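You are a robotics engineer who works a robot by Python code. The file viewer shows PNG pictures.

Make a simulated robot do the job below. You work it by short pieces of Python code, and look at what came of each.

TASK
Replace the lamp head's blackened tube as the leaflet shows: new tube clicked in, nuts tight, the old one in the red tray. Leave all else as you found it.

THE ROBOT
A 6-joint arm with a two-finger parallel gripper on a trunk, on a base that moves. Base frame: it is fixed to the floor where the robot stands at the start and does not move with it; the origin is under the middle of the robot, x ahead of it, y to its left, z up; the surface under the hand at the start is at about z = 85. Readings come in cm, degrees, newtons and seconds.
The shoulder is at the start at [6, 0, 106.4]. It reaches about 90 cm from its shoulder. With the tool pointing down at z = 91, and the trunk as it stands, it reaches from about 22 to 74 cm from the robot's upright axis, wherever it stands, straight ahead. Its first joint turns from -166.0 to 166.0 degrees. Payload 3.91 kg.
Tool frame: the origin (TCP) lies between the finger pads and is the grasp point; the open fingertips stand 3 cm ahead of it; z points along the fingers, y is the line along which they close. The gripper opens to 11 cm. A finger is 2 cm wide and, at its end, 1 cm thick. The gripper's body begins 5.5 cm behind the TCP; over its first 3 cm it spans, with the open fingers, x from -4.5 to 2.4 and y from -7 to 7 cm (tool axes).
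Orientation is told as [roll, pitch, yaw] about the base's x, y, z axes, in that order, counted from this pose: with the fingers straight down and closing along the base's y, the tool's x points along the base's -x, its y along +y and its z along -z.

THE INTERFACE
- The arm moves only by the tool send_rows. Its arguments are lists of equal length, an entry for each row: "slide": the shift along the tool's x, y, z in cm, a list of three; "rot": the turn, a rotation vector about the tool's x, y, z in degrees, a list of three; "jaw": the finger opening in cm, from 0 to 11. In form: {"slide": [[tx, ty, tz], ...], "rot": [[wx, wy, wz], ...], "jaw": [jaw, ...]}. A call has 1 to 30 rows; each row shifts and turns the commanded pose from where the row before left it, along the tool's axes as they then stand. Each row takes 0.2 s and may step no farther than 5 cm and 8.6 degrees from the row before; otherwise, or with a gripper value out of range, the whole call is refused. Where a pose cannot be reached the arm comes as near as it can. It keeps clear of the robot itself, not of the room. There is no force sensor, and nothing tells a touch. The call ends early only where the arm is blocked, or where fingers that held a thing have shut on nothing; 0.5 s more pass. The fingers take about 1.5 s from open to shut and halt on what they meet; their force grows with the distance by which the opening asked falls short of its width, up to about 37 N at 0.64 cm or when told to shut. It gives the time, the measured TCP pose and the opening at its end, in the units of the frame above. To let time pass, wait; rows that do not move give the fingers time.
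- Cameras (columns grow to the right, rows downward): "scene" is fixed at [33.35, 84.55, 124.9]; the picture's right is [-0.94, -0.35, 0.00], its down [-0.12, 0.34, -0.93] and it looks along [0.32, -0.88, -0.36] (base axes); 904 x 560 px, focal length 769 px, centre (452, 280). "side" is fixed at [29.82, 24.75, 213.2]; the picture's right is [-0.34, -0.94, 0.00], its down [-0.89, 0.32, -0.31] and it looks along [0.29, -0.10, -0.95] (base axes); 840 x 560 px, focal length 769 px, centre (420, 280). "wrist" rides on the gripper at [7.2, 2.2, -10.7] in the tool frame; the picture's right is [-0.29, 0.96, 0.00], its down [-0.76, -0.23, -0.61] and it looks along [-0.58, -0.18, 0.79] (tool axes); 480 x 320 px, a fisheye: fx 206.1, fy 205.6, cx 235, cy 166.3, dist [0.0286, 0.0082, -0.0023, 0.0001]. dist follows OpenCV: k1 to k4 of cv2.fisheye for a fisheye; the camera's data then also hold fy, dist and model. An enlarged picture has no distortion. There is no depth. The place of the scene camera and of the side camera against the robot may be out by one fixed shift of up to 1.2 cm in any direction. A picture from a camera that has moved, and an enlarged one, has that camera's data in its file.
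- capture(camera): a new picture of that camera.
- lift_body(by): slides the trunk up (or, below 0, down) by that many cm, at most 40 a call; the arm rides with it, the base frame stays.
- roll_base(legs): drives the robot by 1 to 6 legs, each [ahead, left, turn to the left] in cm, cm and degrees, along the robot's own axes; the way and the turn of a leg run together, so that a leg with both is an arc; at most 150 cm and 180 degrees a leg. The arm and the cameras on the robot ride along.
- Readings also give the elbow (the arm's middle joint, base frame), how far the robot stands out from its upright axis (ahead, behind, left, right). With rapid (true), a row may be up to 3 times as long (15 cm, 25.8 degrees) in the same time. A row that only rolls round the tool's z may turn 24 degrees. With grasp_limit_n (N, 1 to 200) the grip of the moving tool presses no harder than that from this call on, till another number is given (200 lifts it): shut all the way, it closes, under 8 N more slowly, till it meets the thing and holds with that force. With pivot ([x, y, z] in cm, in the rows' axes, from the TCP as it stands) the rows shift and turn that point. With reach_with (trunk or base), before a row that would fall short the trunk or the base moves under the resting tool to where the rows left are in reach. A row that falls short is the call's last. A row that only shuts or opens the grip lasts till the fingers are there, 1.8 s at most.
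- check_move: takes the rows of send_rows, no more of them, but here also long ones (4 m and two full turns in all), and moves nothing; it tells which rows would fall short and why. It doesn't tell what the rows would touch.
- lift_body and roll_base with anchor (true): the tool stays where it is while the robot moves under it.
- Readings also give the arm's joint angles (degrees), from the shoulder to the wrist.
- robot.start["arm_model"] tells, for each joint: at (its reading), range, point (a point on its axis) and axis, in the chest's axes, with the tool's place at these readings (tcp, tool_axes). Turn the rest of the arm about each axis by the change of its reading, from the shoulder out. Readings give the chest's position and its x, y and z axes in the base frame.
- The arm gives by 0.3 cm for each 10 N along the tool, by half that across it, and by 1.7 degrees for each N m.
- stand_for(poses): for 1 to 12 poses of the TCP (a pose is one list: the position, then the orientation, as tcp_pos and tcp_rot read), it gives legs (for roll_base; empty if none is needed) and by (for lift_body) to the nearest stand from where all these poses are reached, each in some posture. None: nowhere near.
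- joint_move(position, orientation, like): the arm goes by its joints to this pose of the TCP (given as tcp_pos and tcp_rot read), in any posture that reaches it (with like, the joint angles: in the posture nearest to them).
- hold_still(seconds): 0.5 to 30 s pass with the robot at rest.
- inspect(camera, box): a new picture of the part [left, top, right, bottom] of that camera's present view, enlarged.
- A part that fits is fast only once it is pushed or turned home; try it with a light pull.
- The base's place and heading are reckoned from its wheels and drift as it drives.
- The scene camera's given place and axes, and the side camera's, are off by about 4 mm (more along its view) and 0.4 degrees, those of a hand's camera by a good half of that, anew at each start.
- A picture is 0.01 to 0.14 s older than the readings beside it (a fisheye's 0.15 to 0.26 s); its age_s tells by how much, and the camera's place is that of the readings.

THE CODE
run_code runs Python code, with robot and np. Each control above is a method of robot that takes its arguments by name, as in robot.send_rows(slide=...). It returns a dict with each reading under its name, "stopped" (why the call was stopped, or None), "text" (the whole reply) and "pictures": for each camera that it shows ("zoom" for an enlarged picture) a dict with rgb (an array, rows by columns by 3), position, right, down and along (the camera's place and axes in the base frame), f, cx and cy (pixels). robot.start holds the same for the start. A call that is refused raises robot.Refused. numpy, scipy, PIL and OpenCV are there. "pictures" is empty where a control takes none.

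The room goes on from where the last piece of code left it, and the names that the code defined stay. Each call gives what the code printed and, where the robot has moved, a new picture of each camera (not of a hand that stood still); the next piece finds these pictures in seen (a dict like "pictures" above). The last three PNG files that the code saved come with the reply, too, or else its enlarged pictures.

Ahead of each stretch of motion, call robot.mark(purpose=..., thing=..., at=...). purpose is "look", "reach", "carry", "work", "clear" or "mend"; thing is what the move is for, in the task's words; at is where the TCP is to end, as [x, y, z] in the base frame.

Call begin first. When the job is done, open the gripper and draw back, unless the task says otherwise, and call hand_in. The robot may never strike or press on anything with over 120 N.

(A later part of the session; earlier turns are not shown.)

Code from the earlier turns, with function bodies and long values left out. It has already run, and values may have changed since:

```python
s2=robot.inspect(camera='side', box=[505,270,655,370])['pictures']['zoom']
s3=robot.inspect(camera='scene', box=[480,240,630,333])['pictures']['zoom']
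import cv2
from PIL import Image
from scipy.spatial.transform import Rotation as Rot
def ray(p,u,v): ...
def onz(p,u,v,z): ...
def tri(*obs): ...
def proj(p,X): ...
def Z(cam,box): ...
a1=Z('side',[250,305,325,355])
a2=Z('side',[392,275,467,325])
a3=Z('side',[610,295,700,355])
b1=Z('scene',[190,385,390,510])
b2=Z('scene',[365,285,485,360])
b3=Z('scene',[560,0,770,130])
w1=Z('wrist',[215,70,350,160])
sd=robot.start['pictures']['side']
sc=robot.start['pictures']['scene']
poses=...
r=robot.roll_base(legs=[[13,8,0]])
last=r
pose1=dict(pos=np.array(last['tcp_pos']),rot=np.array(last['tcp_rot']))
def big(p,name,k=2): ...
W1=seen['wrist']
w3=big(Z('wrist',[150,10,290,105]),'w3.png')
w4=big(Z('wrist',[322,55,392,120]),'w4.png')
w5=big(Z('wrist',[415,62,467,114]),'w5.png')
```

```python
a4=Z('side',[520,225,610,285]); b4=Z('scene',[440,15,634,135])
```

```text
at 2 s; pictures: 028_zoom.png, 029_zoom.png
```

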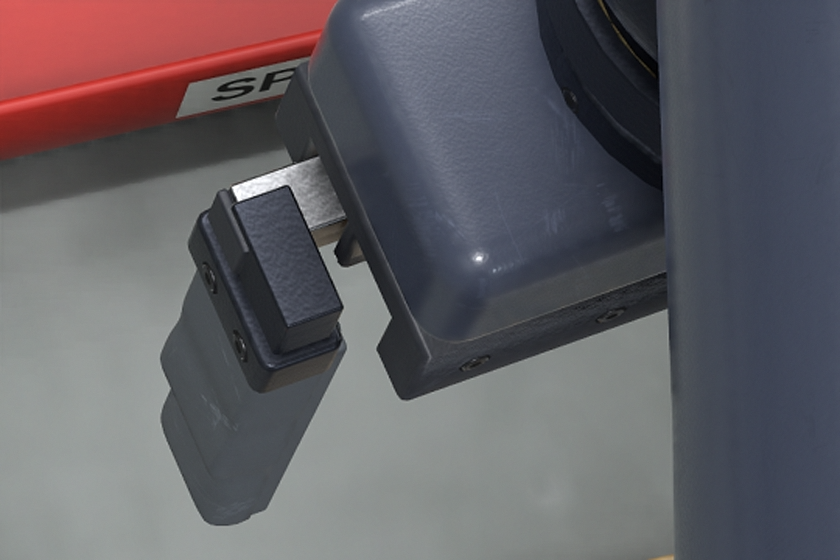

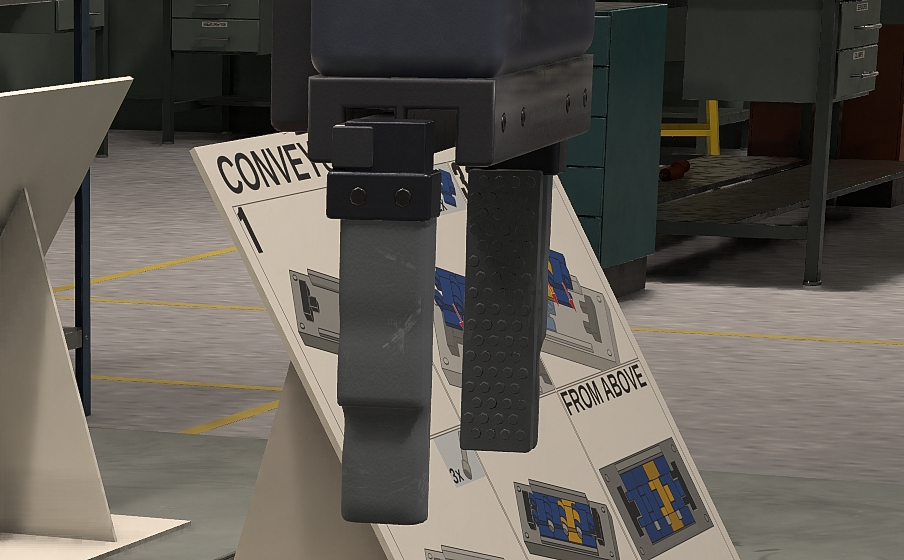

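```python
from scipy.optimize import least_squares
R0=np.diag([-1.,1,-1])
def Rof(rot): return Rot.from_euler('xyz',rot,degrees=True).as_matrix()@R0
pose0=dict(pos=np.array(robot.start['tcp_pos']),rot=np.array(robot.start['tcp_rot']),st0=True)
OBS=[] # cam, pic, name, u,v, pose(if tool point or wrist), sigma px
def ob(cam,pic,pts,pose=None,s=1.5):
    for n,(u,v) in pts.items(): OBS.append((cam,{k:x for k,x in pic.items() if k!='rgb'},n,u+.5,v+.5,pose,s))
ob('side',a1,dict(nutL=(269,300),cov_LF=(137,165),cov_LN=(202,541),seam_LN=(510,475),seam_LF=(443,98),boltL=(146,441),tabLF=(76,387),tabLN=(100,537),bodyLF=(141,137)))
ob('side',a2,dict(nutR=(457,249),cov_RN=(615,438),cov_RF=(526,72),seam_RF=(230,136),seam_RN=(315,505),boltR=(640,322),tabRF=(684,244),tabRN=(719,389),bodyRF=(517,50),bodyRN=(624,495)))
ob('scene',b1,dict(nutL=(355,107),cov_LF=(177,187),cov_LN=(429,266),seam_LN=(582,145),boltL=(279,472),tabLF=(196,501),tabLN=(296,537),bodyLF=(154,220)))
ob('scene',b2,dict(nutR=(450,103),cov_RN=(680,189),seam_RF=(190,229),seam_RN=(536,302),bodyRN=(720,252)))
ob('side',s2,dict(cardLN=(176,475),cardLF=(90,168),cardRN=(651,369),cardRF=(555,67)))
ob('scene',s3,dict(cardLN=(547,483),cardLF=(106,399),cardRN=(761,245)))
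ob('wrist',w3,dict(cardLN=(749,298),cardLF=(774,698),cardRN=(207,415),cardRF=(320,779)),pose1)
ob('wrist',w1,dict(cardLN=(343,149),cardRN=(81,193),cardRF=(103,341)),pose0,1)
ob('wrist',w4,dict(nutR=(434,602),cov_RN=(323,428),cov_RF=(258,746),seam_RN=(596,380),seam_RF=(501,709),boltR=(119,547),tabRN=(71,491),tabRF=(59,607),bodyRN=(305,377),bodyRF=(231,762)),pose1,2)
ob('wrist',w5,dict(nutL=(761,828),seam_LN=(706,767),seam_LF=(621,891),cov_LN=(809,747)),pose1,2)
ob('side',a3,dict(T_s1=(285,275),T_s2=(320,348)),pose0); ob('scene',b3,dict(T_s1=(374,231),T_s2=(416,232)),pose0)
ob('side',a4,dict(T_s1=(208,277),T_s2=(240,346),T_b1=(475,362),T_b2=(611,316)),pose1)
ob('scene',b4,dict(T_s1=(358,196),T_s2=(402,197),T_b1=(503,122),T_b2=(523,116),T_b3=(568,102),T_b4=(585,97)),pose1)
ob('wrist',W1,dict(T_b1=(360,177),T_b2=(295,193),T_b3=(150,221),T_b4=(111,226)),pose1,2)
KNOWN={'K_in11':np.array([0,-5.5,3.]),'K_out11':np.array([0,6.3,3.])}
ob('scene',b4,dict(K_in11=(496,451),K_out11=(383,523)),pose1,3)
LEVEL=[['cov_LF','cov_LN','cov_RN','cov_RF','seam_LN','seam_LF','seam_RN','seam_RF'],['nutL','nutR'],['boltL','boltR'],['tabLF','tabLN','tabRF','tabRN'],['bodyLF','bodyRF','bodyRN'],['cardLN','cardLF','cardRN','cardRF']]
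CAL={c:np.zeros(6) for c in('scene','side','wrist')}
def fix(cam,p,cal=None):
    c=(cal or CAL)[cam]; q=dict(p)
    M=np.array([p['right'],p['down'],p['along']]).T
    q['position']=p['position']+M@c[:3]
    M=M@Rot.from_rotvec(np.radians(c[3:])).as_matrix()
    q['right'],q['down'],q['along']=M.T
    return q
PT={}
def BA(verbose=True):
    names=sorted({o[2] for o in OBS if o[2] not in KNOWN})
    poses=[]
    for o in OBS:
        if o[5] is not None and not any(o[5] is q for q in poses): poses.append(o[5])
    pidx=[None if o[5] is None else [i for i,q in enumerate(poses) if q is o[5]][0] for o in OBS]
    x0=[CAL['scene'],CAL['side'],CAL['wrist']]+[np.zeros(6) for _ in poses]
    for n in names:
        if n in PT: x0.append(PT[n]); continue
        oo=[o for o in OBS if o[2]==n]
        if n.startswith('T_'):
            ps=oo[-1][5]; oo=[o for o in oo if o[5] is ps]
            X=tri(*[(o[1],o[3],o[4]) for o in oo])[0]; X=Rof(ps['rot']).T@(X-ps['pos'])
        else: X=tri(*[(o[1],o[3],o[4]) for o in oo])[0]
        x0.append(X)
    x0=np.concatenate(x0); k0=18+6*len(poses)
    def un(x):
        return {c:x[6*i:6*i+6] for i,c in enumerate(('scene','side','wrist'))}, x[18:k0].reshape(-1,6), dict(zip(names,x[k0:].reshape(-1,3)))
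    def res(x):
        cal,pd,pt=un(x); out=[]
        Rp=[Rot.from_rotvec(np.radians(d[3:])).as_matrix() for d in pd]
        for (cam,p,n,u,v,ps,s),i in zip(OBS,pidx):
            X=KNOWN[n] if n in KNOWN else pt[n]
            if n[:2] in('T_','K_'):
                X=Rof(ps['rot'])@X
                X=(ps['pos']+X) if cam=='wrist' else ps['pos']+pd[i][:3]+Rp[i]@X
            elif cam=='wrist':
                X=Rp[i].T@(X-ps['pos']-pd[i][:3])+ps['pos']
            out+=list((proj(fix(cam,p,cal),X)-[u,v])/s)
        for c in('scene','side'): out+=list(cal[c][:3]/0.8)+list(cal[c][3:]/0.35)
        out+=list(cal['wrist'][:3]/0.2)+list(cal['wrist'][3:]/0.2)
        for d,ps in zip(pd,poses): out+=list(d/([.3,.3,.06,.06,.06,.3] if ps.get('st0') else [.05,.05,.05,.06,.06,.06]))
        for g in LEVEL:
            z=np.array([pt[n][2] for n in g]); out+=list((z-z.mean())/0.01)
        out+=[(pt['T_s1'][0]+pt['T_s2'][0])/0.03,(pt['T_b1'][1]+pt['T_b4'][1])/.05,(pt['T_b2'][1]+pt['T_b3'][1])/.05]
        return np.array(out)
    s=least_squares(res,x0,loss='soft_l1',max_nfev=15)
    cal,pd,pt=un(s.x); CAL.update(cal); PT.update(pt)
    sig=np.sqrt(np.diag(np.linalg.inv(s.jac.T@s.jac))); sg=un(sig)[2]
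    rr=s.fun[:2*len(OBS)].reshape(-1,2)
    print('rms',np.sqrt((rr**2).mean())); print(CAL); print(pd)
    for o,e in zip(OBS,rr):
        if np.abs(e).max()>2: print('big',o[0],o[2],e)
    if verbose:
        for n in names: print(n,pt[n],sg[n])
import time; t=time.time(); BA(); print(time.time()-t)
```

```text
rms 1.462787219355472
{'scene': array([ 0.32, -0.05,  0.35, -0.24,  0.26,  0.26]), 'side': array([-0.09, -0.13, -0.25, -0.08, -0.01,  0.34]), 'wrist': array([ 0.13,  0.45,  0.04, -0.1 , -0.09,  0.18])}
[[-0.11  0.   -0.03 -0.04 -0.01 -0.13]
 [-0.11 -0.03  0.    0.03 -0.02  0.02]]
big side nutL [-2.    0.21]
big side seam_LF [0.37 7.68]
big side tabLF [-0.22  2.15]
big side boltR [-1.51 -2.54]
big side tabRF [-2.02 -1.92]
big side tabRN [-0.8  -3.26]
big scene boltL [-0.01  2.06]
big scene tabLF [0.19 2.71]
big scene tabLN [0.05 2.52]
big side cardRF [ 0.58 -2.34]
big scene cardLF [-0.89 -2.46]
big scene cardRN [-2.39  2.06]
big side T_s1 [-0.15  3.08]
big side T_s2 [-0.47  2.93]
big scene T_s1 [ 2.3  -2.72]
big scene T_s2 [ 3.11 -2.55]
big wrist T_b1 [-0.42  3.12]
big wrist T_b2 [0.33 2.29]
big wrist T_b3 [-0.64  3.6 ]
big wrist T_b4 [-0.15  3.25]
big scene K_in11 [3.97 0.7 ]
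big scene K_out11 [5.41 0.6 ]
T_b1 [ 1.9   4.77 -6.57] [0.27 0.1  0.09]
T_b2 [ 1.92  2.67 -6.5 ] [0.27 0.09 0.12]
T_b3 [ 1.82 -2.66 -6.57] [0.29 0.1  0.09]
T_b4 [ 1.83 -4.77 -6.56] [0.29 0.11 0.09]
T_s1 [-0.9   7.38 -5.08] [0.28 0.11 0.11]
T_s2 [ 0.21  7.37 -5.08] [0.28 0.11 0.11]
bodyLF [70.35 38.21 89.23] [0.39 0.29 0.17]
bodyRF [66.39  8.34 89.23] [0.35 0.15 0.17]
bodyRN [59.26  9.29 89.24] [0.33 0.14 0.17]
boltL [66.92 39.91 85.44] [0.38 0.3  0.2 ]
boltR [62.74  7.63 85.44] [0.35 0.15 0.2 ]
cardLF [58.99 -4.37 85.4 ] [0.33 0.12 0.19]
cardLN [49.13 -3.11 85.41] [0.31 0.11 0.19]
cardRF [ 57.06 -19.23  85.47] [0.34 0.14 0.2 ]
cardRN [ 47.18 -17.95  85.36] [0.32 0.14 0.2 ]
cov_LF [69.67 38.29 90.14] [0.38 0.29 0.16]
cov_LN [63.86 39.   90.14] [0.37 0.29 0.16]
cov_RF [65.76  8.46 90.15] [0.35 0.15 0.16]
cov_RN [59.92  9.22 90.15] [0.33 0.14 0.16]
nutL [66.55 36.93 91.68] [0.37 0.28 0.15]
nutR [63.06 10.59 91.68] [0.34 0.15 0.15]
seam_LF [68.87 33.76 90.17] [0.38 0.27 0.16]
seam_LN [63.25 34.51 90.14] [0.36 0.27 0.16]
seam_RF [66.31 12.98 90.15] [0.35 0.17 0.16]
seam_RN [60.5  13.75 90.15] [0.33 0.16 0.16]
tabLF [68.2  40.73 85.03] [0.39 0.31 0.2 ]
tabLN [65.86 41.03 85.06] [0.38 0.3  0.2 ]
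tabRF [63.76  6.5  85.08] [0.35 0.14 0.2 ]
tabRN [61.42  6.79 85.06] [0.34 0.14 0.2 ]
2.642112970352173
at 2 s; pictures: none, as the robot has not moved
```

```python
OBS[:]=[o for o in OBS if not (o[2]=='seam_LF')]
LEVEL[0].remove('seam_LF')
_ls=least_squares
def least_squares(f,x0,**k): return _ls(f,x0,method='lm')
t=time.time(); BA(); print(time.time()-t)
```

```text
rms 0.35200111236602394
{'scene': array([ 1.18, -0.03,  0.66, -0.2 , -0.09,  0.39]), 'side': array([ 0.13,  0.67, -0.25,  0.17, -0.04,  0.05]), 'wrist': array([-0.06,  0.29, -0.11, -0.  , -0.01,  0.07])}
[[ 0.01  0.01 -0.02 -0.01  0.02 -0.02]
 [-0.01 -0.07  0.03  0.01 -0.01  0.12]]
T_b1 [ 2.33  4.7  -6.46] [0.03 0.07 0.07]
T_b2 [ 2.35  2.62 -6.45] [0.03 0.07 0.07]
T_b3 [ 2.3  -2.61 -6.45] [0.06 0.07 0.08]
T_b4 [ 2.3  -4.7  -6.44] [0.06 0.08 0.08]
T_s1 [-0.56  7.26 -4.9 ] [0.02 0.08 0.07]
T_s2 [ 0.55  7.24 -4.89] [0.02 0.08 0.07]
bodyLF [69.84 38.1  89.35] [0.16 0.24 0.13]
bodyRF [66.03  8.28 89.35] [0.1  0.12 0.13]
bodyRN [58.95  9.21 89.35] [0.09 0.12 0.13]
boltL [66.43 39.76 85.67] [0.16 0.25 0.15]
boltR [62.34  7.53 85.67] [0.1  0.11 0.15]
cardLF [58.77 -4.46 85.39] [0.09 0.09 0.15]
cardLN [48.91 -3.21 85.39] [0.09 0.09 0.15]
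cardRF [ 56.9  -19.32  85.39] [0.09 0.1  0.15]
cardRN [ 47.01 -18.07  85.39] [0.09 0.1  0.15]
cov_LF [69.15 38.18 90.26] [0.16 0.24 0.12]
cov_LN [63.37 38.87 90.25] [0.14 0.24 0.12]
cov_RF [65.38  8.39 90.26] [0.1  0.12 0.12]
cov_RN [59.6   9.13 90.26] [0.09 0.12 0.12]
nutL [66.05 36.78 91.78] [0.14 0.23 0.12]
nutR [62.73 10.52 91.78] [0.09 0.12 0.12]
seam_LN [62.78 34.38 90.26] [0.13 0.22 0.12]
seam_RF [65.96 12.91 90.26] [0.11 0.13 0.12]
seam_RN [60.17 13.66 90.26] [0.09 0.13 0.12]
tabLF [67.71 40.57 85.29] [0.16 0.25 0.15]
tabLN [65.36 40.88 85.3 ] [0.16 0.25 0.15]
tabRF [63.38  6.41 85.29] [0.1  0.11 0.15]
tabRN [61.02  6.71 85.29] [0.1  0.11 0.15]
0.8396601676940918
at 2 s; pictures: none, as the robot has not moved
```

```python
cmd=dict(pos=np.array(last['tcp_pos'],float),R=Rof(last['tcp_rot']),yaw=last['tcp_rot'][2],jaw=11.0)
def rows_for(seq):
    p,R=cmd['pos'].copy(),cmd['R'].copy(); S=[];W=[];J=[]
    for pos,yaw,jaw in seq:
        Rn=Rof([0,0,yaw]); pos=np.array(pos,float)
        s=R.T@(pos-p); w=np.degrees(Rot.from_matrix(R.T@Rn).as_rotvec())
        S.append([round(float(a),4) for a in s]); W.append([round(float(a),4) for a in w]); J.append(round(float(jaw),2)); p,R=pos,Rn
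    return dict(slide=S,rot=W,jaw=J)
def run(seq,quiet=False,**kw):
    global last
    for i in range(0,len(seq),30):
        part=seq[i:i+30]; last=robot.send_rows(**rows_for(part),**kw)
        cmd.update(pos=np.array(part[-1][0],float),yaw=part[-1][1],R=Rof([0,0,part[-1][1]]),jaw=part[-1][2])
        if last['stopped']: print('STOPPED',last['text']); raise RuntimeError('stopped')
    if not quiet: print('t',last['time_s'],'pos',last['tcp_pos'],'err',np.array(last['tcp_pos'])-cmd['pos'],'rot',last['tcp_rot'],'cmd yaw',round(cmd['yaw'],1),'w',last['width'],'j',last['joint angles'])
    return last
def chk(seq): print(robot.check_move(**rows_for(seq[:30]))['text'])
def curve(pts,yaw=None,jaw=None,vmax=4.0,rad=3.0,yspan=(0,1),jspan=(0,0.7),n=None):
    """smooth path from the commanded pose through pts (corners rounded), eased in and out"""
    P=[cmd['pos']]+[np.array(p,float) for p in pts]; D=[P[0]]
    for i in range(1,len(P)-1):
        a,b,c=P[i-1:i+2]; la,lc=np.linalg.norm(a-b),np.linalg.norm(c-b)
        s=b+(a-b)/la*min(rad,la/2); e=b+(c-b)/lc*min(rad,lc/2)
        D+=[(1-t)**2*s+2*t*(1-t)*b+t*t*e for t in np.linspace(0,1,12)]
    D=np.array(D+[P[-1]]); L=np.r_[0,np.cumsum(np.linalg.norm(np.diff(D,axis=0),axis=1))]
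    y0,j0=cmd['yaw'],cmd['jaw']; yaw=y0 if yaw is None else yaw; jaw=j0 if jaw is None else jaw
    def trap(t,a=0.12):
        t=np.clip(t,0,1); v=1/(1-a)
        return np.where(t<a,v*t*t/(2*a),np.where(t>1-a,1-v*(1-t)**2/(2*a),v*(t-a/2)))
    N=n or 2
    while True:
        t=np.arange(N+1)/N; s=(0.5-0.5*np.cos(np.pi*t))*L[-1]
        X=np.array([np.interp(s,L,D[:,k]) for k in range(3)]).T
        Y=y0+(yaw-y0)*trap((t-yspan[0])/(yspan[1]-yspan[0]))
        if np.diff(s).max()<=vmax and np.abs(np.diff(Y)).max()<=8.5: break
        N+=1
    J=j0+(jaw-j0)*np.clip((t-jspan[0])/(jspan[1]-jspan[0]),0,1)
    Jq=[];cur=j0
    for j in J[1:]:
        if abs(j-cur)>=0.5: cur=j
        if abs(jaw-j)<0.4: cur=jaw
        Jq.append(cur)
    return list(zip(X[1:],Y[1:],Jq))
def here(): return dict(pos=np.array(last['tcp_pos']),rot=np.array(last['tcp_rot']))
NR=PT['nutR'].copy()
seq=curve([[NR[0],NR[1],102],[NR[0],NR[1],96.3]],yaw=-163,jaw=5.0,rad=6)
print(len(seq)); chk(seq)
print(robot.check_move(**rows_for([seq[-1][:1]+(-80,5),([NR[0],NR[1],93.6],-163,5)]+[([NR[0],NR[1],93.6],y,5) for y in (-80,0,80,169)]))['text'])
```

```text
22
every row is in reach
every row is in reach
at 2 s; pictures: scene, wrist, side
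```

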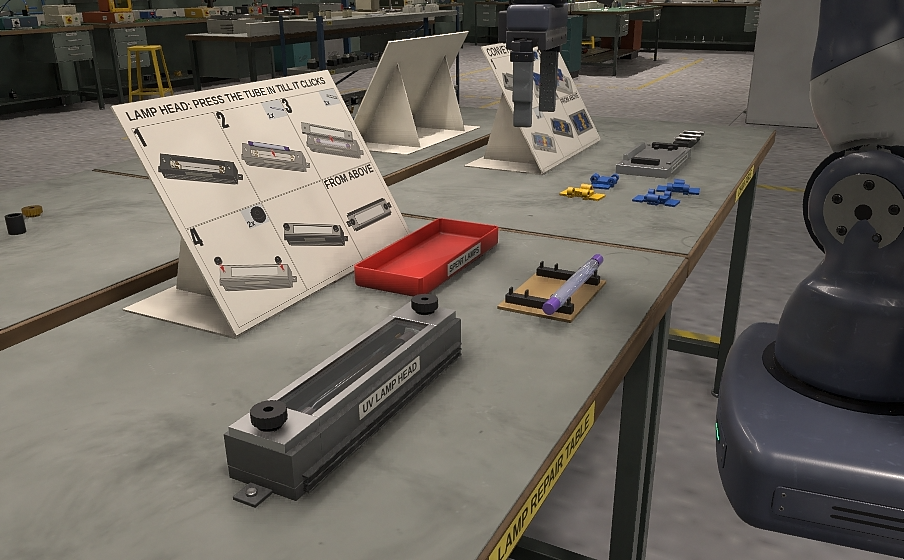

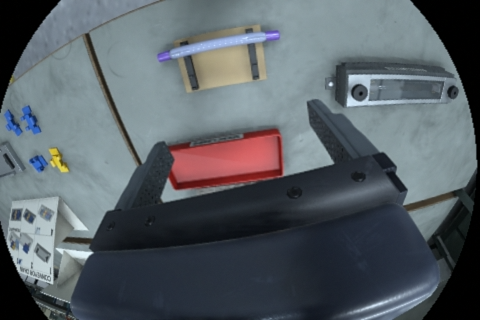

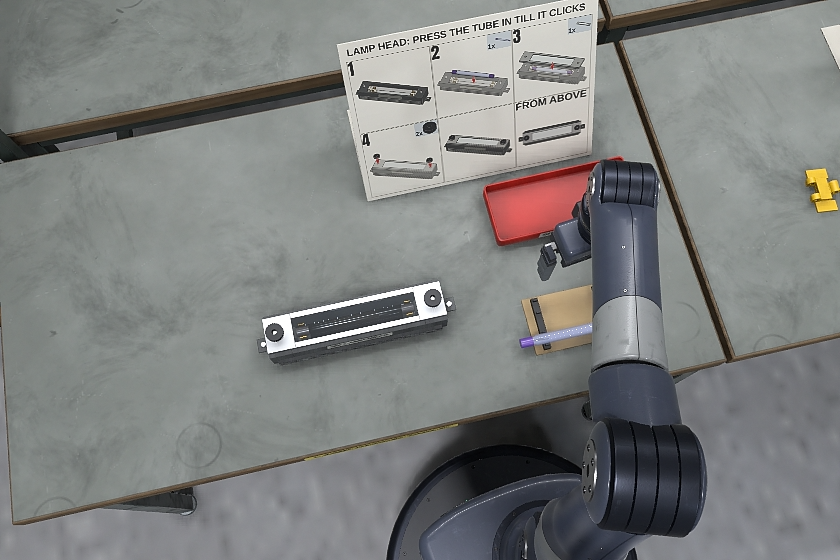

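```python
robot.mark(purpose='reach',thing='right nut',at=[NR[0],NR[1],93.6])
run(seq)
pose2=here()
def ZA(cam,X,half,ref=None):
    if cam=='wrist':
        ref=robot.capture(camera='wrist')['pictures']['wrist']; hx=hy=half
    else:
        ref=robot.start['pictures'][cam]; hy=half; hx=half*ref['rgb'].shape[1]/ref['rgb'].shape[0]
    u,v=proj(fix(cam,ref),X); H,Wd=ref['rgb'].shape[:2]
    return Z(cam,[max(0,u-hx),max(0,v-hy),min(Wd,u+hx),min(H,v+hy)])
def save(p,name): Image.fromarray(p['rgb']).save(name); return p
w6=big(ZA('wrist',NR,62),'w6.png'); b6=save(ZA('scene',NR+[0,0,4],75),'b6.png'); a6=save(ZA('side',NR+[0,0,4],40),'a6.png')
for n in ['nutR','cov_RN','cov_RF','seam_RN','seam_RF','boltR','bodyRF']: print(n,proj(fix('wrist',w6),PT[n]))
```

```text
t 6.5 pos [62.78, 10.47, 96.29] err [ 0.05 -0.05 -0.01] rot [0.0, 0.3, -162.9] cmd yaw -163.0 w 4.99 j [-3.0, 33.7, 0.0, 91.2, 0.0, 54.9, 165.9]
nutR [486.31 519.05]
cov_RN [585.54 679.22]
cov_RF [674.02 245.47]
seam_RN [254.28 642.81]
seam_RF [271.89 190.22]
boltR [682.15 367.12]
bodyRF [679.49 165.89]
at 6 s; pictures: scene, wrist, side, w6.png, b6.png, a6.png
```

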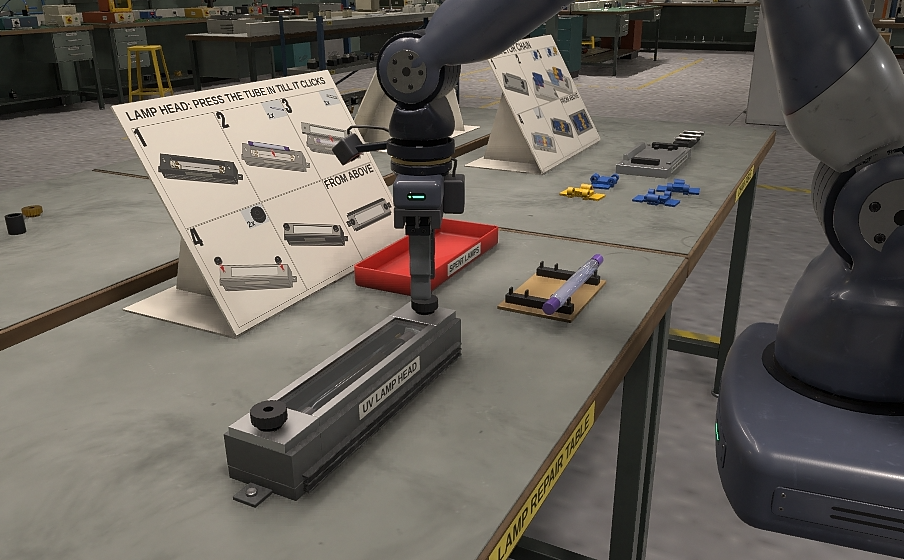

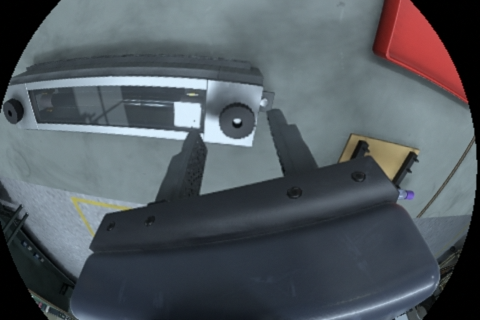

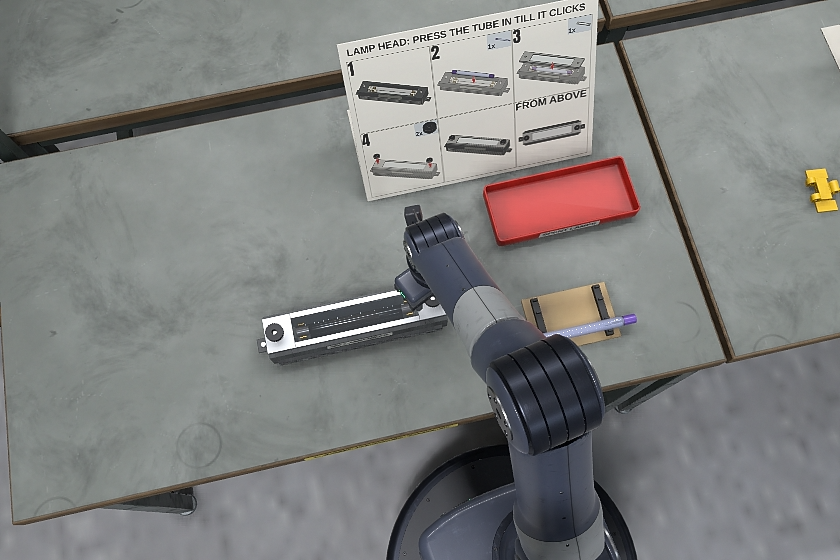

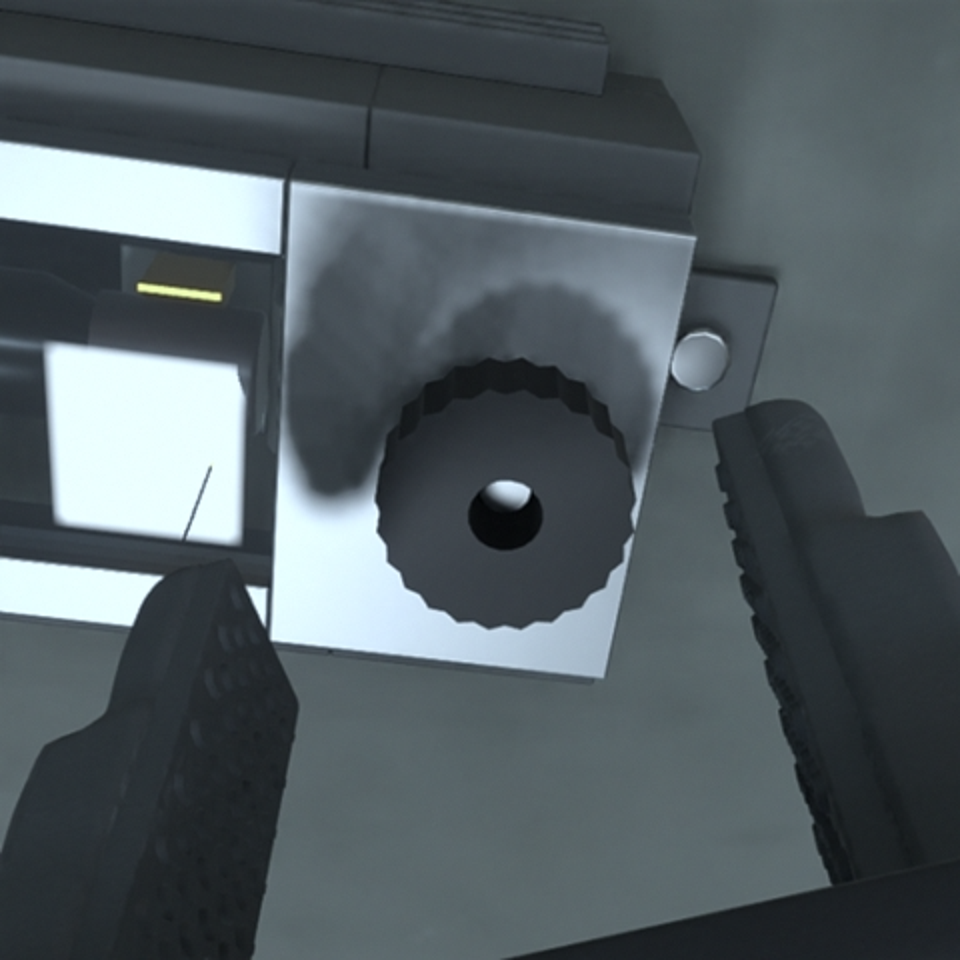

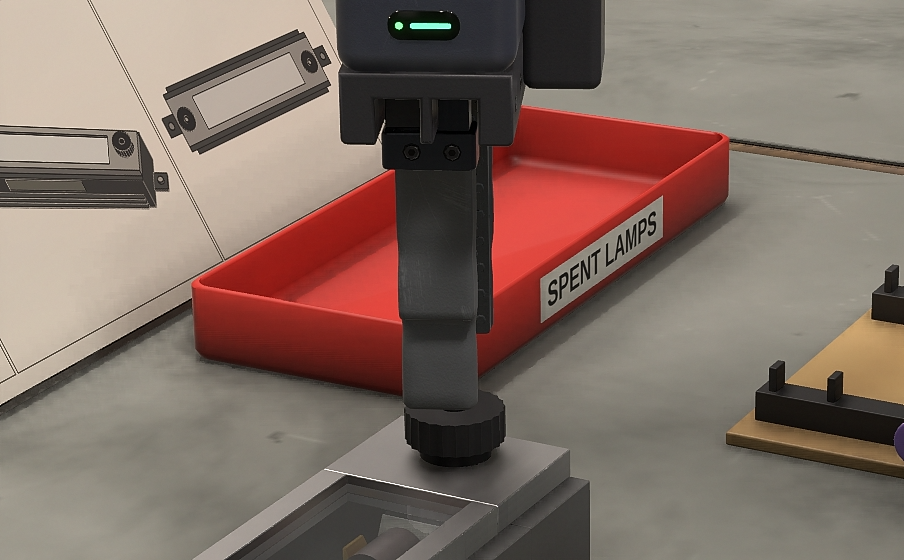

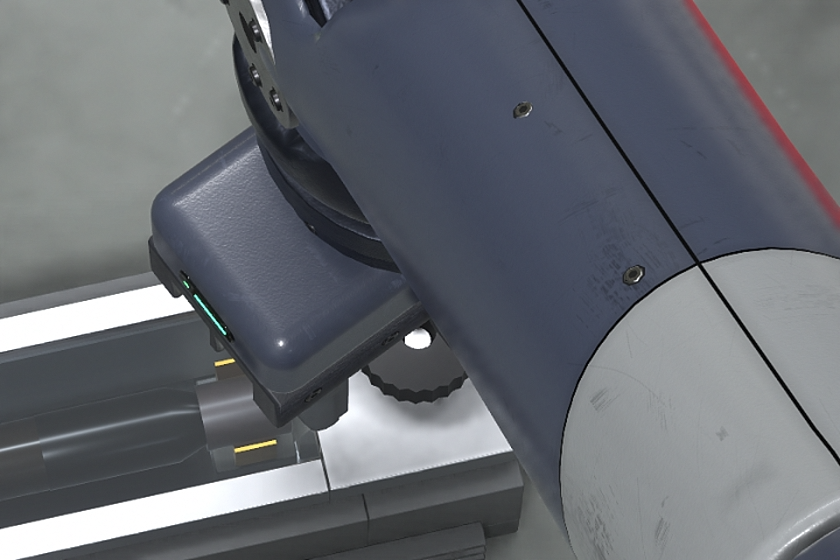

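```python
ob('wrist',w6,dict(nutR=(505,514),cov_RN=(605,677),cov_RF=(696,237),seam_RN=(271,641),seam_RF=(289,180),boltR=(700,360),bodyRF=(699,153),tabRF=(778,279)),pose2,2)
KNOWN.update(K_s5a=np.array([0.555,-4.25,-4.9]),K_s5b=np.array([-0.555,-4.25,-4.9]),K_o5=np.array([0,-3.25,3.]))
ob('scene',b6,dict(K_s5a=(411,152),K_s5b=(452,153),K_o5=(440,410)),pose2,2.5)
BA()
Wf=fix('wrist',w6); Rr=Rof(pose2['rot'])
for k in ([1,-2.5,3],[-1,-2.5,3],[1,2.5,3]): print(k,proj(Wf,pose2['pos']+Rr@np.array(k)))
print(np.linalg.norm(onz(Wf,376,500,91.78)-onz(Wf,635,510,91.78)))
```

```text
rms 0.3770140064825075
{'scene': array([ 1.33, -0.18,  1.18, -0.18, -0.18,  0.51]), 'side': array([ 0.42,  0.85,  0.39,  0.31, -0.09,  0.08]), 'wrist': array([-0.08,  0.31,  0.02, -0.08, -0.03,  0.11])}
[[ 0.01 -0.01  0.01 -0.    0.02  0.01]
 [ 0.07 -0.03  0.02  0.01 -0.01  0.13]
 [-0.01  0.02 -0.02 -0.    0.01 -0.03]]
T_b1 [ 2.32  4.62 -6.43] [0.03 0.05 0.06]
T_b2 [ 2.33  2.56 -6.42] [0.03 0.05 0.06]
T_b3 [ 2.3  -2.56 -6.43] [0.05 0.06 0.06]
T_b4 [ 2.3  -4.63 -6.42] [0.06 0.07 0.06]
T_s1 [-0.56  7.17 -4.89] [0.02 0.05 0.06]
T_s2 [ 0.55  7.16 -4.88] [0.02 0.05 0.06]
bodyLF [69.87 37.75 89.49] [0.1  0.11 0.07]
bodyRF [66.07  8.12 89.49] [0.05 0.05 0.07]
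bodyRN [59.02  9.03 89.5 ] [0.05 0.05 0.07]
boltL [66.48 39.4  85.83] [0.1  0.12 0.08]
boltR [62.4   7.36 85.83] [0.05 0.05 0.08]
cardLF [58.86 -4.56 85.54] [0.05 0.05 0.08]
cardLN [49.04 -3.31 85.54] [0.06 0.05 0.08]
cardRF [ 56.99 -19.33  85.54] [0.07 0.08 0.08]
cardRN [ 47.16 -18.08  85.54] [0.07 0.08 0.08]
cov_LF [69.18 37.83 90.4 ] [0.09 0.11 0.06]
cov_LN [63.42 38.52 90.4 ] [0.09 0.11 0.06]
cov_RF [65.42  8.21 90.4 ] [0.05 0.05 0.06]
cov_RN [59.67  8.95 90.4 ] [0.05 0.05 0.06]
nutL [66.09 36.44 91.92] [0.09 0.11 0.06]
nutR [62.77 10.33 91.92] [0.05 0.05 0.06]
seam_LN [62.84 34.05 90.4 ] [0.08 0.1  0.06]
seam_RF [65.99 12.71 90.41] [0.05 0.05 0.06]
seam_RN [60.23 13.44 90.4 ] [0.05 0.05 0.06]
tabLF [67.77 40.21 85.45] [0.1  0.12 0.08]
tabLN [65.42 40.51 85.45] [0.1  0.12 0.08]
tabRF [63.46  6.24 85.45] [0.05 0.04 0.08]
tabRN [61.09  6.54 85.45] [0.05 0.05 0.08]
[1, -2.5, 3] [238.82 549.71]
[-1, -2.5, 3] [307.75 701.83]
[1, 2.5, 3] [703.72 417.07]
2.984474935150708
at 6 s; pictures: none, as the robot has not moved
```

```python
NR=PT['nutR'].copy(); NL=PT['nutL'].copy()
off=np.array([-0.03,0.03,0])
gR=np.array([NR[0],NR[1],93.7])+off
robot.mark(purpose='reach',thing='right nut',at=list(gR))
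seq=curve([gR],vmax=1.2)
run(seq+[(gR,cmd['yaw'],0)])
b7=save(ZA('scene',NR+[0,0,0],40),'b7.png'); w7=big(ZA('wrist',NR,62),'w7.png')
```

```text
t 8.5 pos [62.81, 10.28, 93.61] err [ 0.07 -0.08 -0.09] rot [0.1, -0.1, -162.9] cmd yaw -163.0 w 2.88 j [-2.9, 36.5, 0.0, 92.0, -0.1, 51.4, 165.9]
at 8 s; pictures: scene, wrist, side, b7.png, w7.png
```

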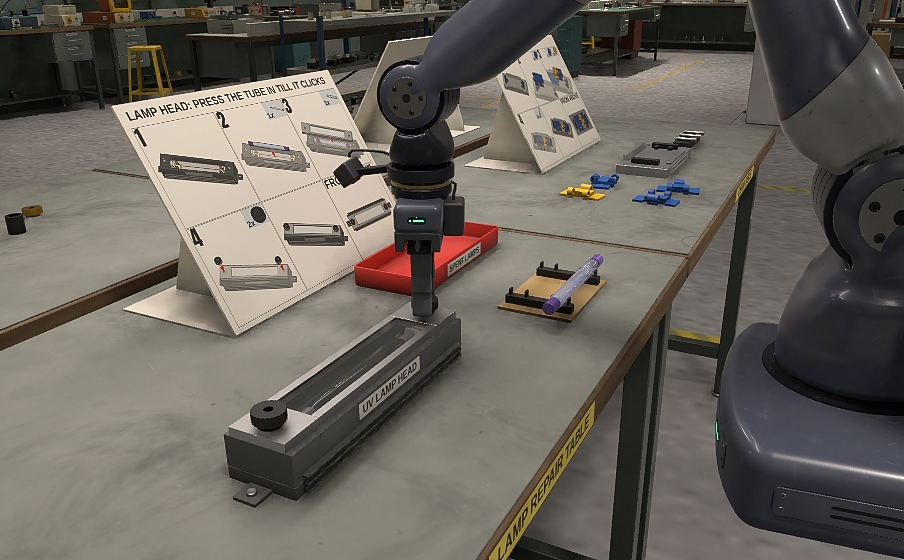

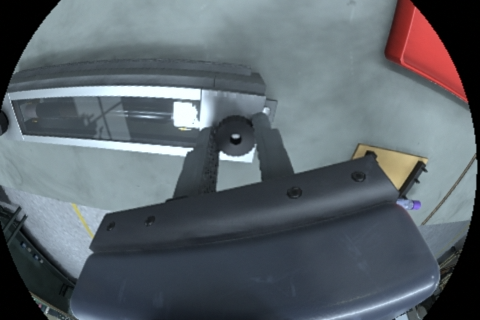

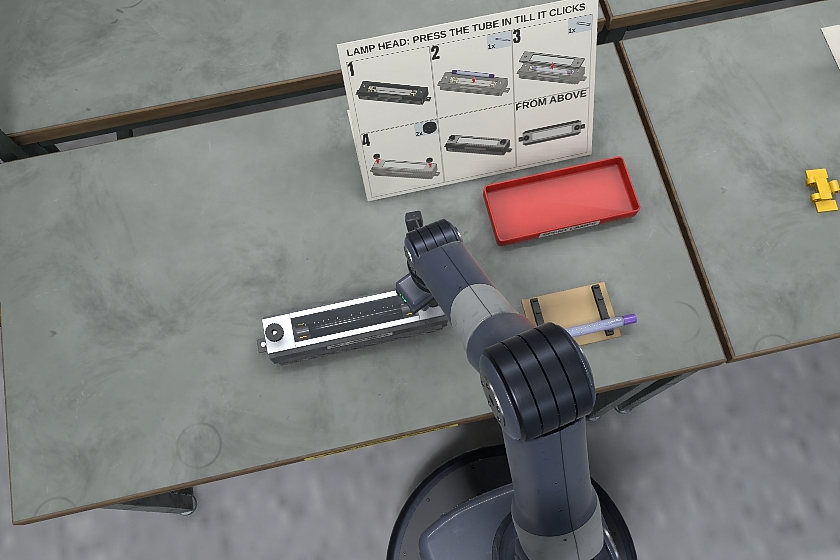

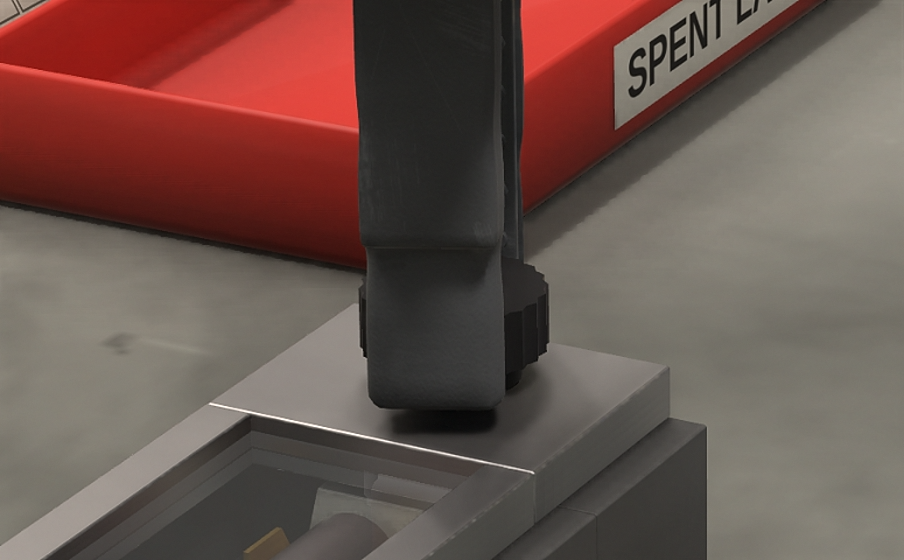

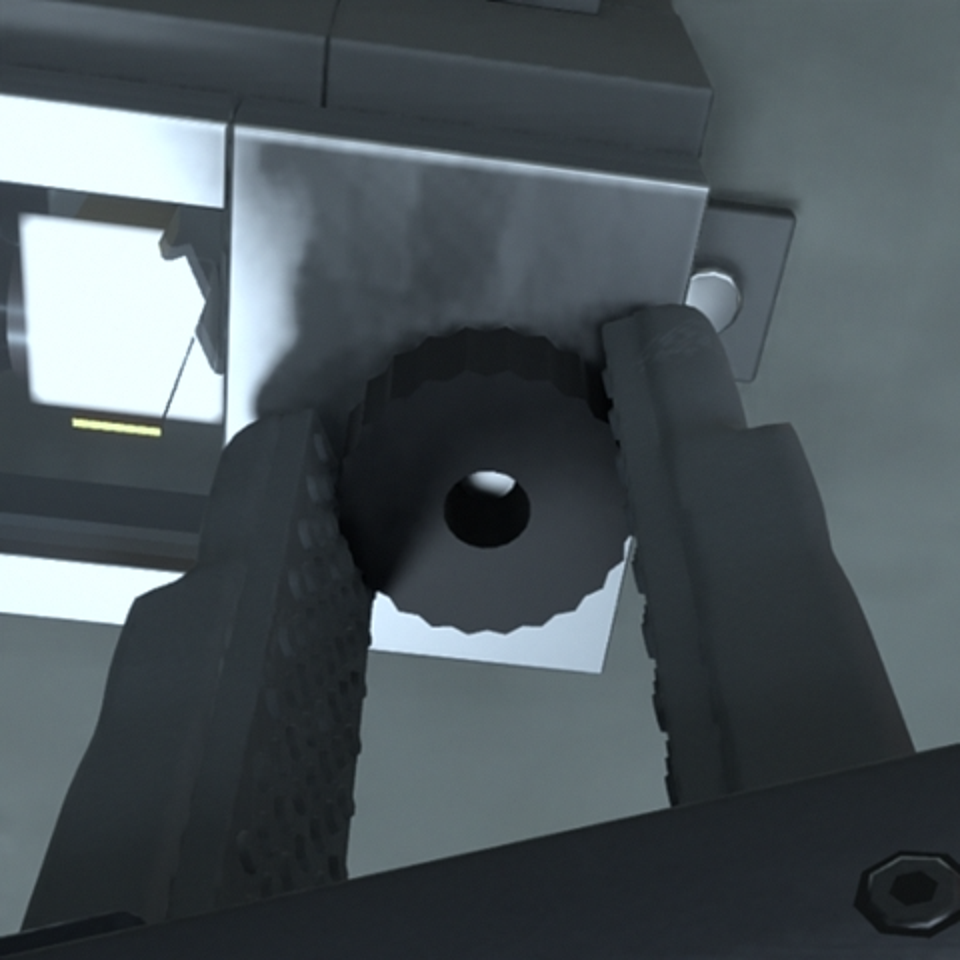

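```python
pose3=here()
def intool(X,ps=None):
    ps=ps or here(); return Rof(ps['rot']).T@(np.array(X)-ps['pos'])
print('nut in tool',intool(onz(fix('wrist',w7),487,508,NR[2])))
def twist(y1,dz=0,jaw=None,lead=(4,8),tail=(8,),p0=None,y0=None):
    y=cmd['yaw'] if y0 is None else y0; p=(cmd['pos'] if p0 is None else np.array(p0)).copy(); jaw=cmd['jaw'] if jaw is None else jaw
    sg=np.sign(y1-y); mid=abs(y1-y)-sum(lead)-sum(tail); n=int(np.ceil(mid/23.8)); out=[]; k=len(lead)+len(tail)
    for d in lead: y+=sg*d; p=p+[0,0,dz/k]; out.append((p,y,jaw))
    for i in range(n): y+=sg*mid/n; out.append((p,y,jaw))
    for d in tail: y+=sg*d; p=p+[0,0,dz/k]; out.append((p,y,jaw))
    return out
robot.mark(purpose='work',thing='right nut (unscrew)',at=list(gR+[0,0,.2]))
run(twist(169,dz=0.2))
b8=save(ZA('scene',NR+[0,0,0],40),'b8.png'); w8=big(ZA('wrist',NR,62),'w8.png'); pose4=here()
```

```text
nut in tool [-0.06 -0.07  1.69]
t 12.2 pos [62.87, 10.32, 93.68] err [ 0.13 -0.04 -0.22] rot [0.1, 0.3, 169.3] cmd yaw 169.0 w 2.88 j [-2.9, 36.3, 0.0, 92.1, -0.2, 51.4, -166.2]
at 12 s; pictures: scene, wrist, side, b8.png, w8.png
```

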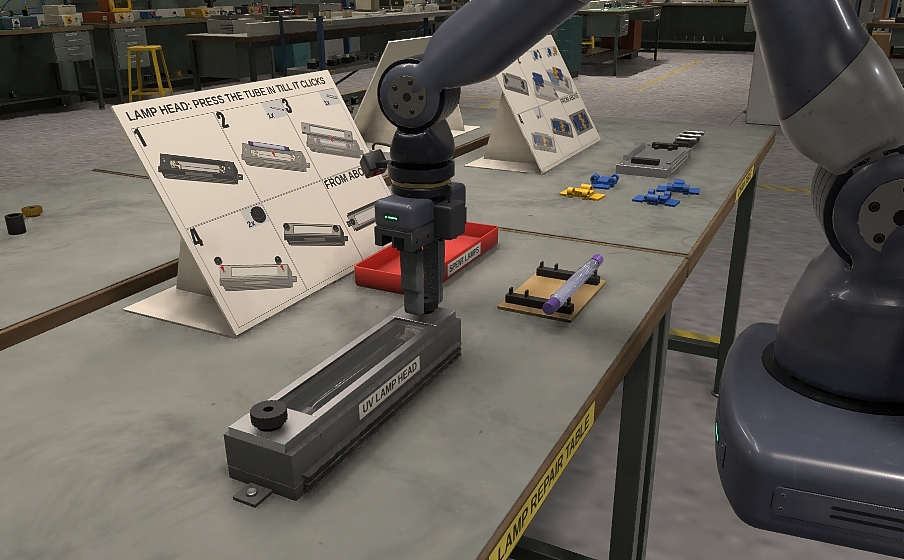

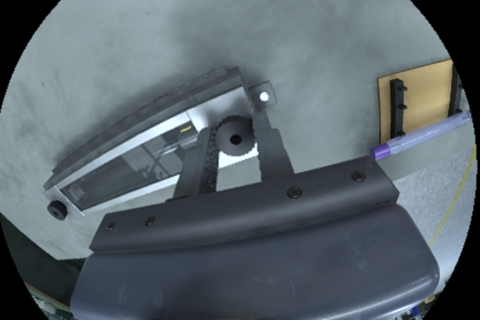

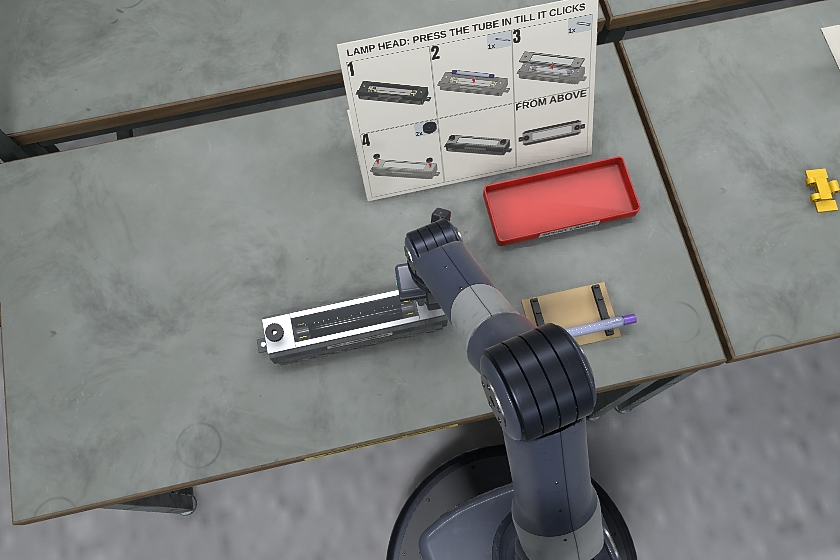

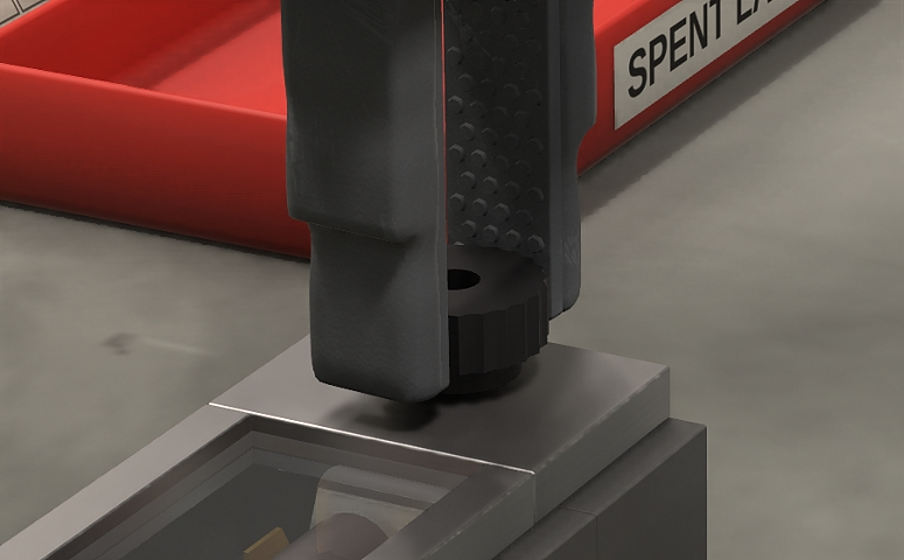

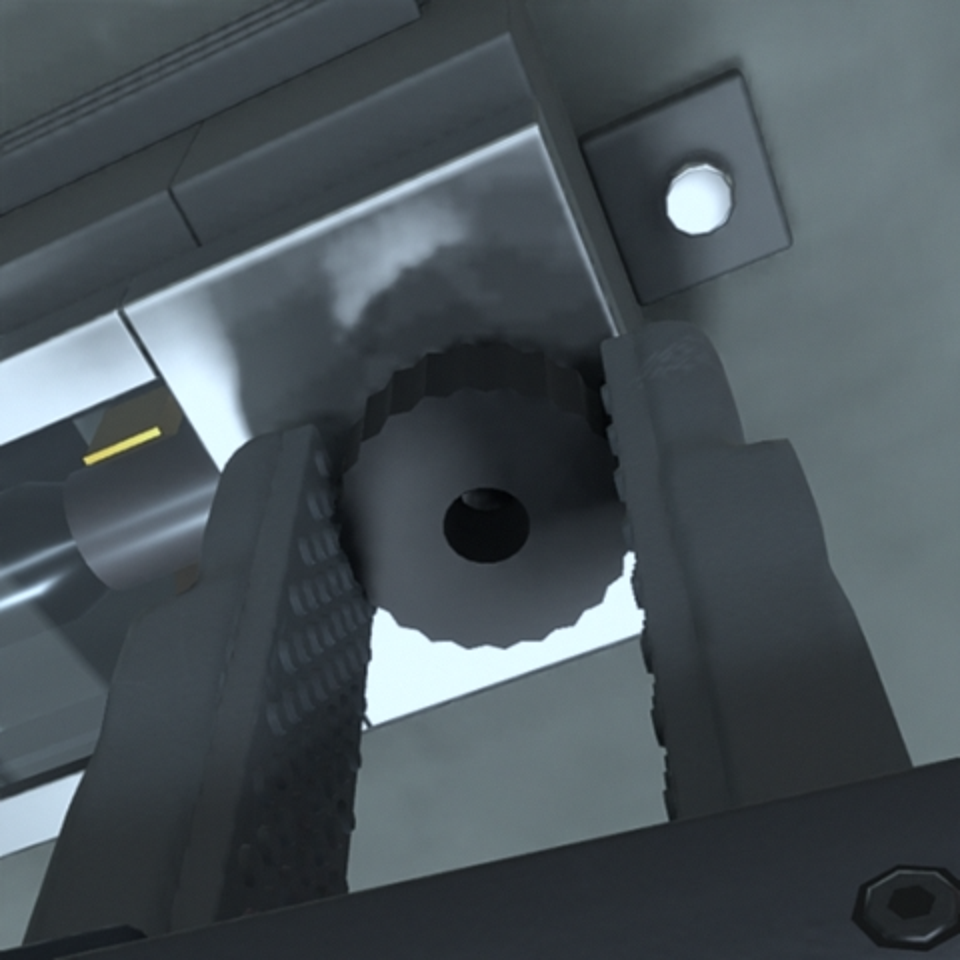

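```python
def zon(cam,p,u,v,xy):
    o,d=ray(fix(cam,p),u+.5,v+.5); t=((np.array(xy[:2])-o[:2])@d[:2])/(d[:2]@d[:2]); return o+t*d
print(zon('scene',b8,453,279,NR), zon('scene',b2,450,103,NR))
print('stud', zon('wrist',w6,507,483,NR), zon('side',a2,455,264,NR), zon('side',a1,279,313,NL))
def crop(p,box,name,k=4,g=1):
    a=p['rgb'][box[1]:box[3],box[0]:box[2]].astype(float)/255
    a=(a**g*255).astype(np.uint8)
    im=Image.fromarray(a).resize((a.shape[1]*k,a.shape[0]*k),Image.BICUBIC); im.save(name)
    q=dict(p); q['f']=p['f']*k; q['cx']=(p['cx']-box[0])*k; q['cy']=(p['cy']-box[1])*k; q['rgb']=np.array(im); return q
c1=crop(b8,(360,230,580,420),'c1.png',4,0.5)
```

```text
[62.78 10.33 92.03] [62.78 10.33 91.92]
stud [62.77 10.29 91.07] [62.77 10.33 91.15] [66.09 36.43 91.12]
at 12 s; pictures: c1.png
```

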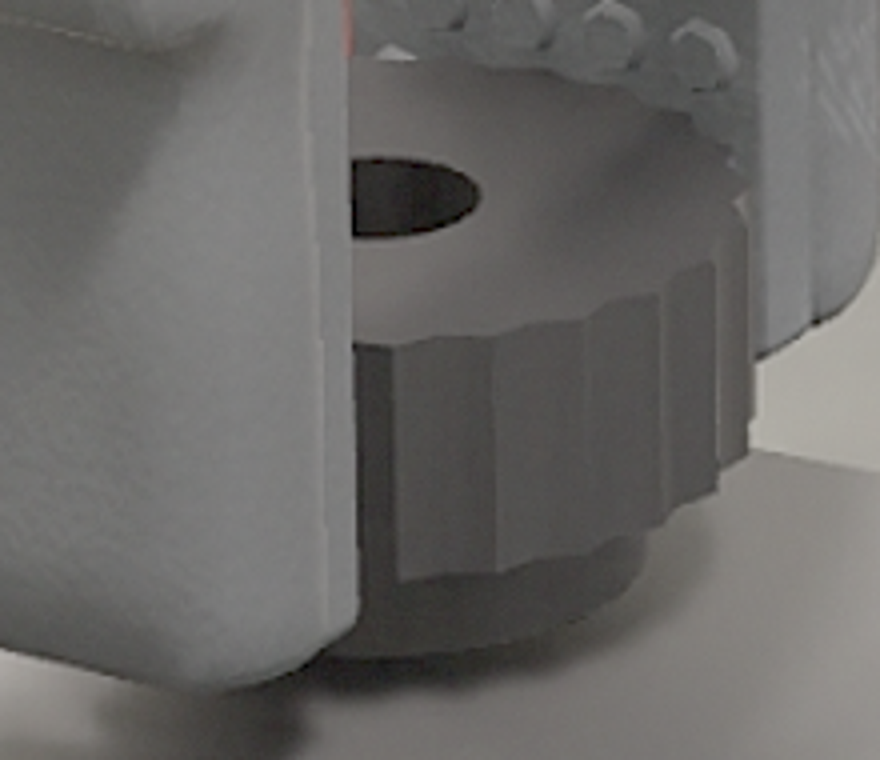

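```python
def shift(pa,pb,box):
    A=cv2.cvtColor(pa['rgb'],cv2.COLOR_RGB2GRAY).astype(np.float32); B=cv2.cvtColor(pb['rgb'],cv2.COLOR_RGB2GRAY).astype(np.float32)
    T=A[box[1]:box[3],box[0]:box[2]]; m=cv2.matchTemplate(B,T,cv2.TM_CCOEFF_NORMED); _,q,_,(x,y)=cv2.minMaxLoc(m)
    sp=lambda a,b,c: 0.5*(a-c)/(a-2*b+c)
    dx=sp(*m[y,x-1:x+2]) if 0<x<m.shape[1]-1 else 0; dy=sp(*m[y-1:y+2,x]) if 0<y<m.shape[0]-1 else 0
    return x+dx-box[0],y+dy-box[1],q
def pxcm(p,X): f=fix('scene',p); return (proj(f,X)-proj(f,np.array(X)+[0,0,1]))[1]
boxR=(452,262,545,368)
riseR=0.115; turnedR=332
for k in range(2):
    zg=93.7+riseR
    robot.mark(purpose='work',thing='right nut (unscrew)',at=[gR[0],gR[1],zg+0.3])
    run([(cmd['pos'],cmd['yaw'],4.0)]+twist(-166,dz=zg-cmd['pos'][2],jaw=4.0)+[(np.array([gR[0],gR[1],zg]),-166,0)])
    run(twist(169,dz=0.33)); turnedR+=335
    b9=ZA('scene',NR,40); s=shift(b8,b9,boxR); new=0.115-s[1]/pxcm(b8,NR); print('rise',new,s,turnedR)
    free=new-riseR>0.2 or new-riseR<0.07; riseR=new
    if free: break
save(b9,'b9.png');
```

```text
t 17.2 pos [62.67, 10.27, 93.74] err [-0.07 -0.09 -0.08] rot [0.2, -0.1, -166.2] cmd yaw -166 w 2.82 j [-3.0, 36.4, 0.0, 92.1, -0.2, 51.5, 169.3]
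t 21.2 pos [62.7, 10.38, 93.85] err [-0.04  0.02 -0.3 ] rot [0.3, 0.1, 169.2] cmd yaw 169.0 w 2.82 j [-3.0, 36.2, 0.0, 92.2, -0.4, 51.5, -165.9]
rise 0.23464029732020852 (np.float32(0.37542725), np.float32(-7.0150146), 0.8847023844718933) 667
t 26.3 pos [62.61, 10.36, 93.94] err [-0.13  0.    0.01] rot [-0.1, 0.0, -165.8] cmd yaw -166 w 2.81 j [-2.8, 36.1, 0.0, 92.2, 0.1, 51.7, 168.6]
t 30.1 pos [62.62, 10.33, 93.94] err [-0.12 -0.03 -0.32] rot [-0.1, 0.0, 169.2] cmd yaw 169.0 w 2.81 j [-2.8, 35.9, 0.0, 92.2, 0.1, 51.8, -166.4]
rise 0.36150919657427355 (np.float32(2.8344727), np.float32(-14.453873), 0.7573609352111816) 1002
at 30 s; pictures: scene, wrist, side, b9.png
```

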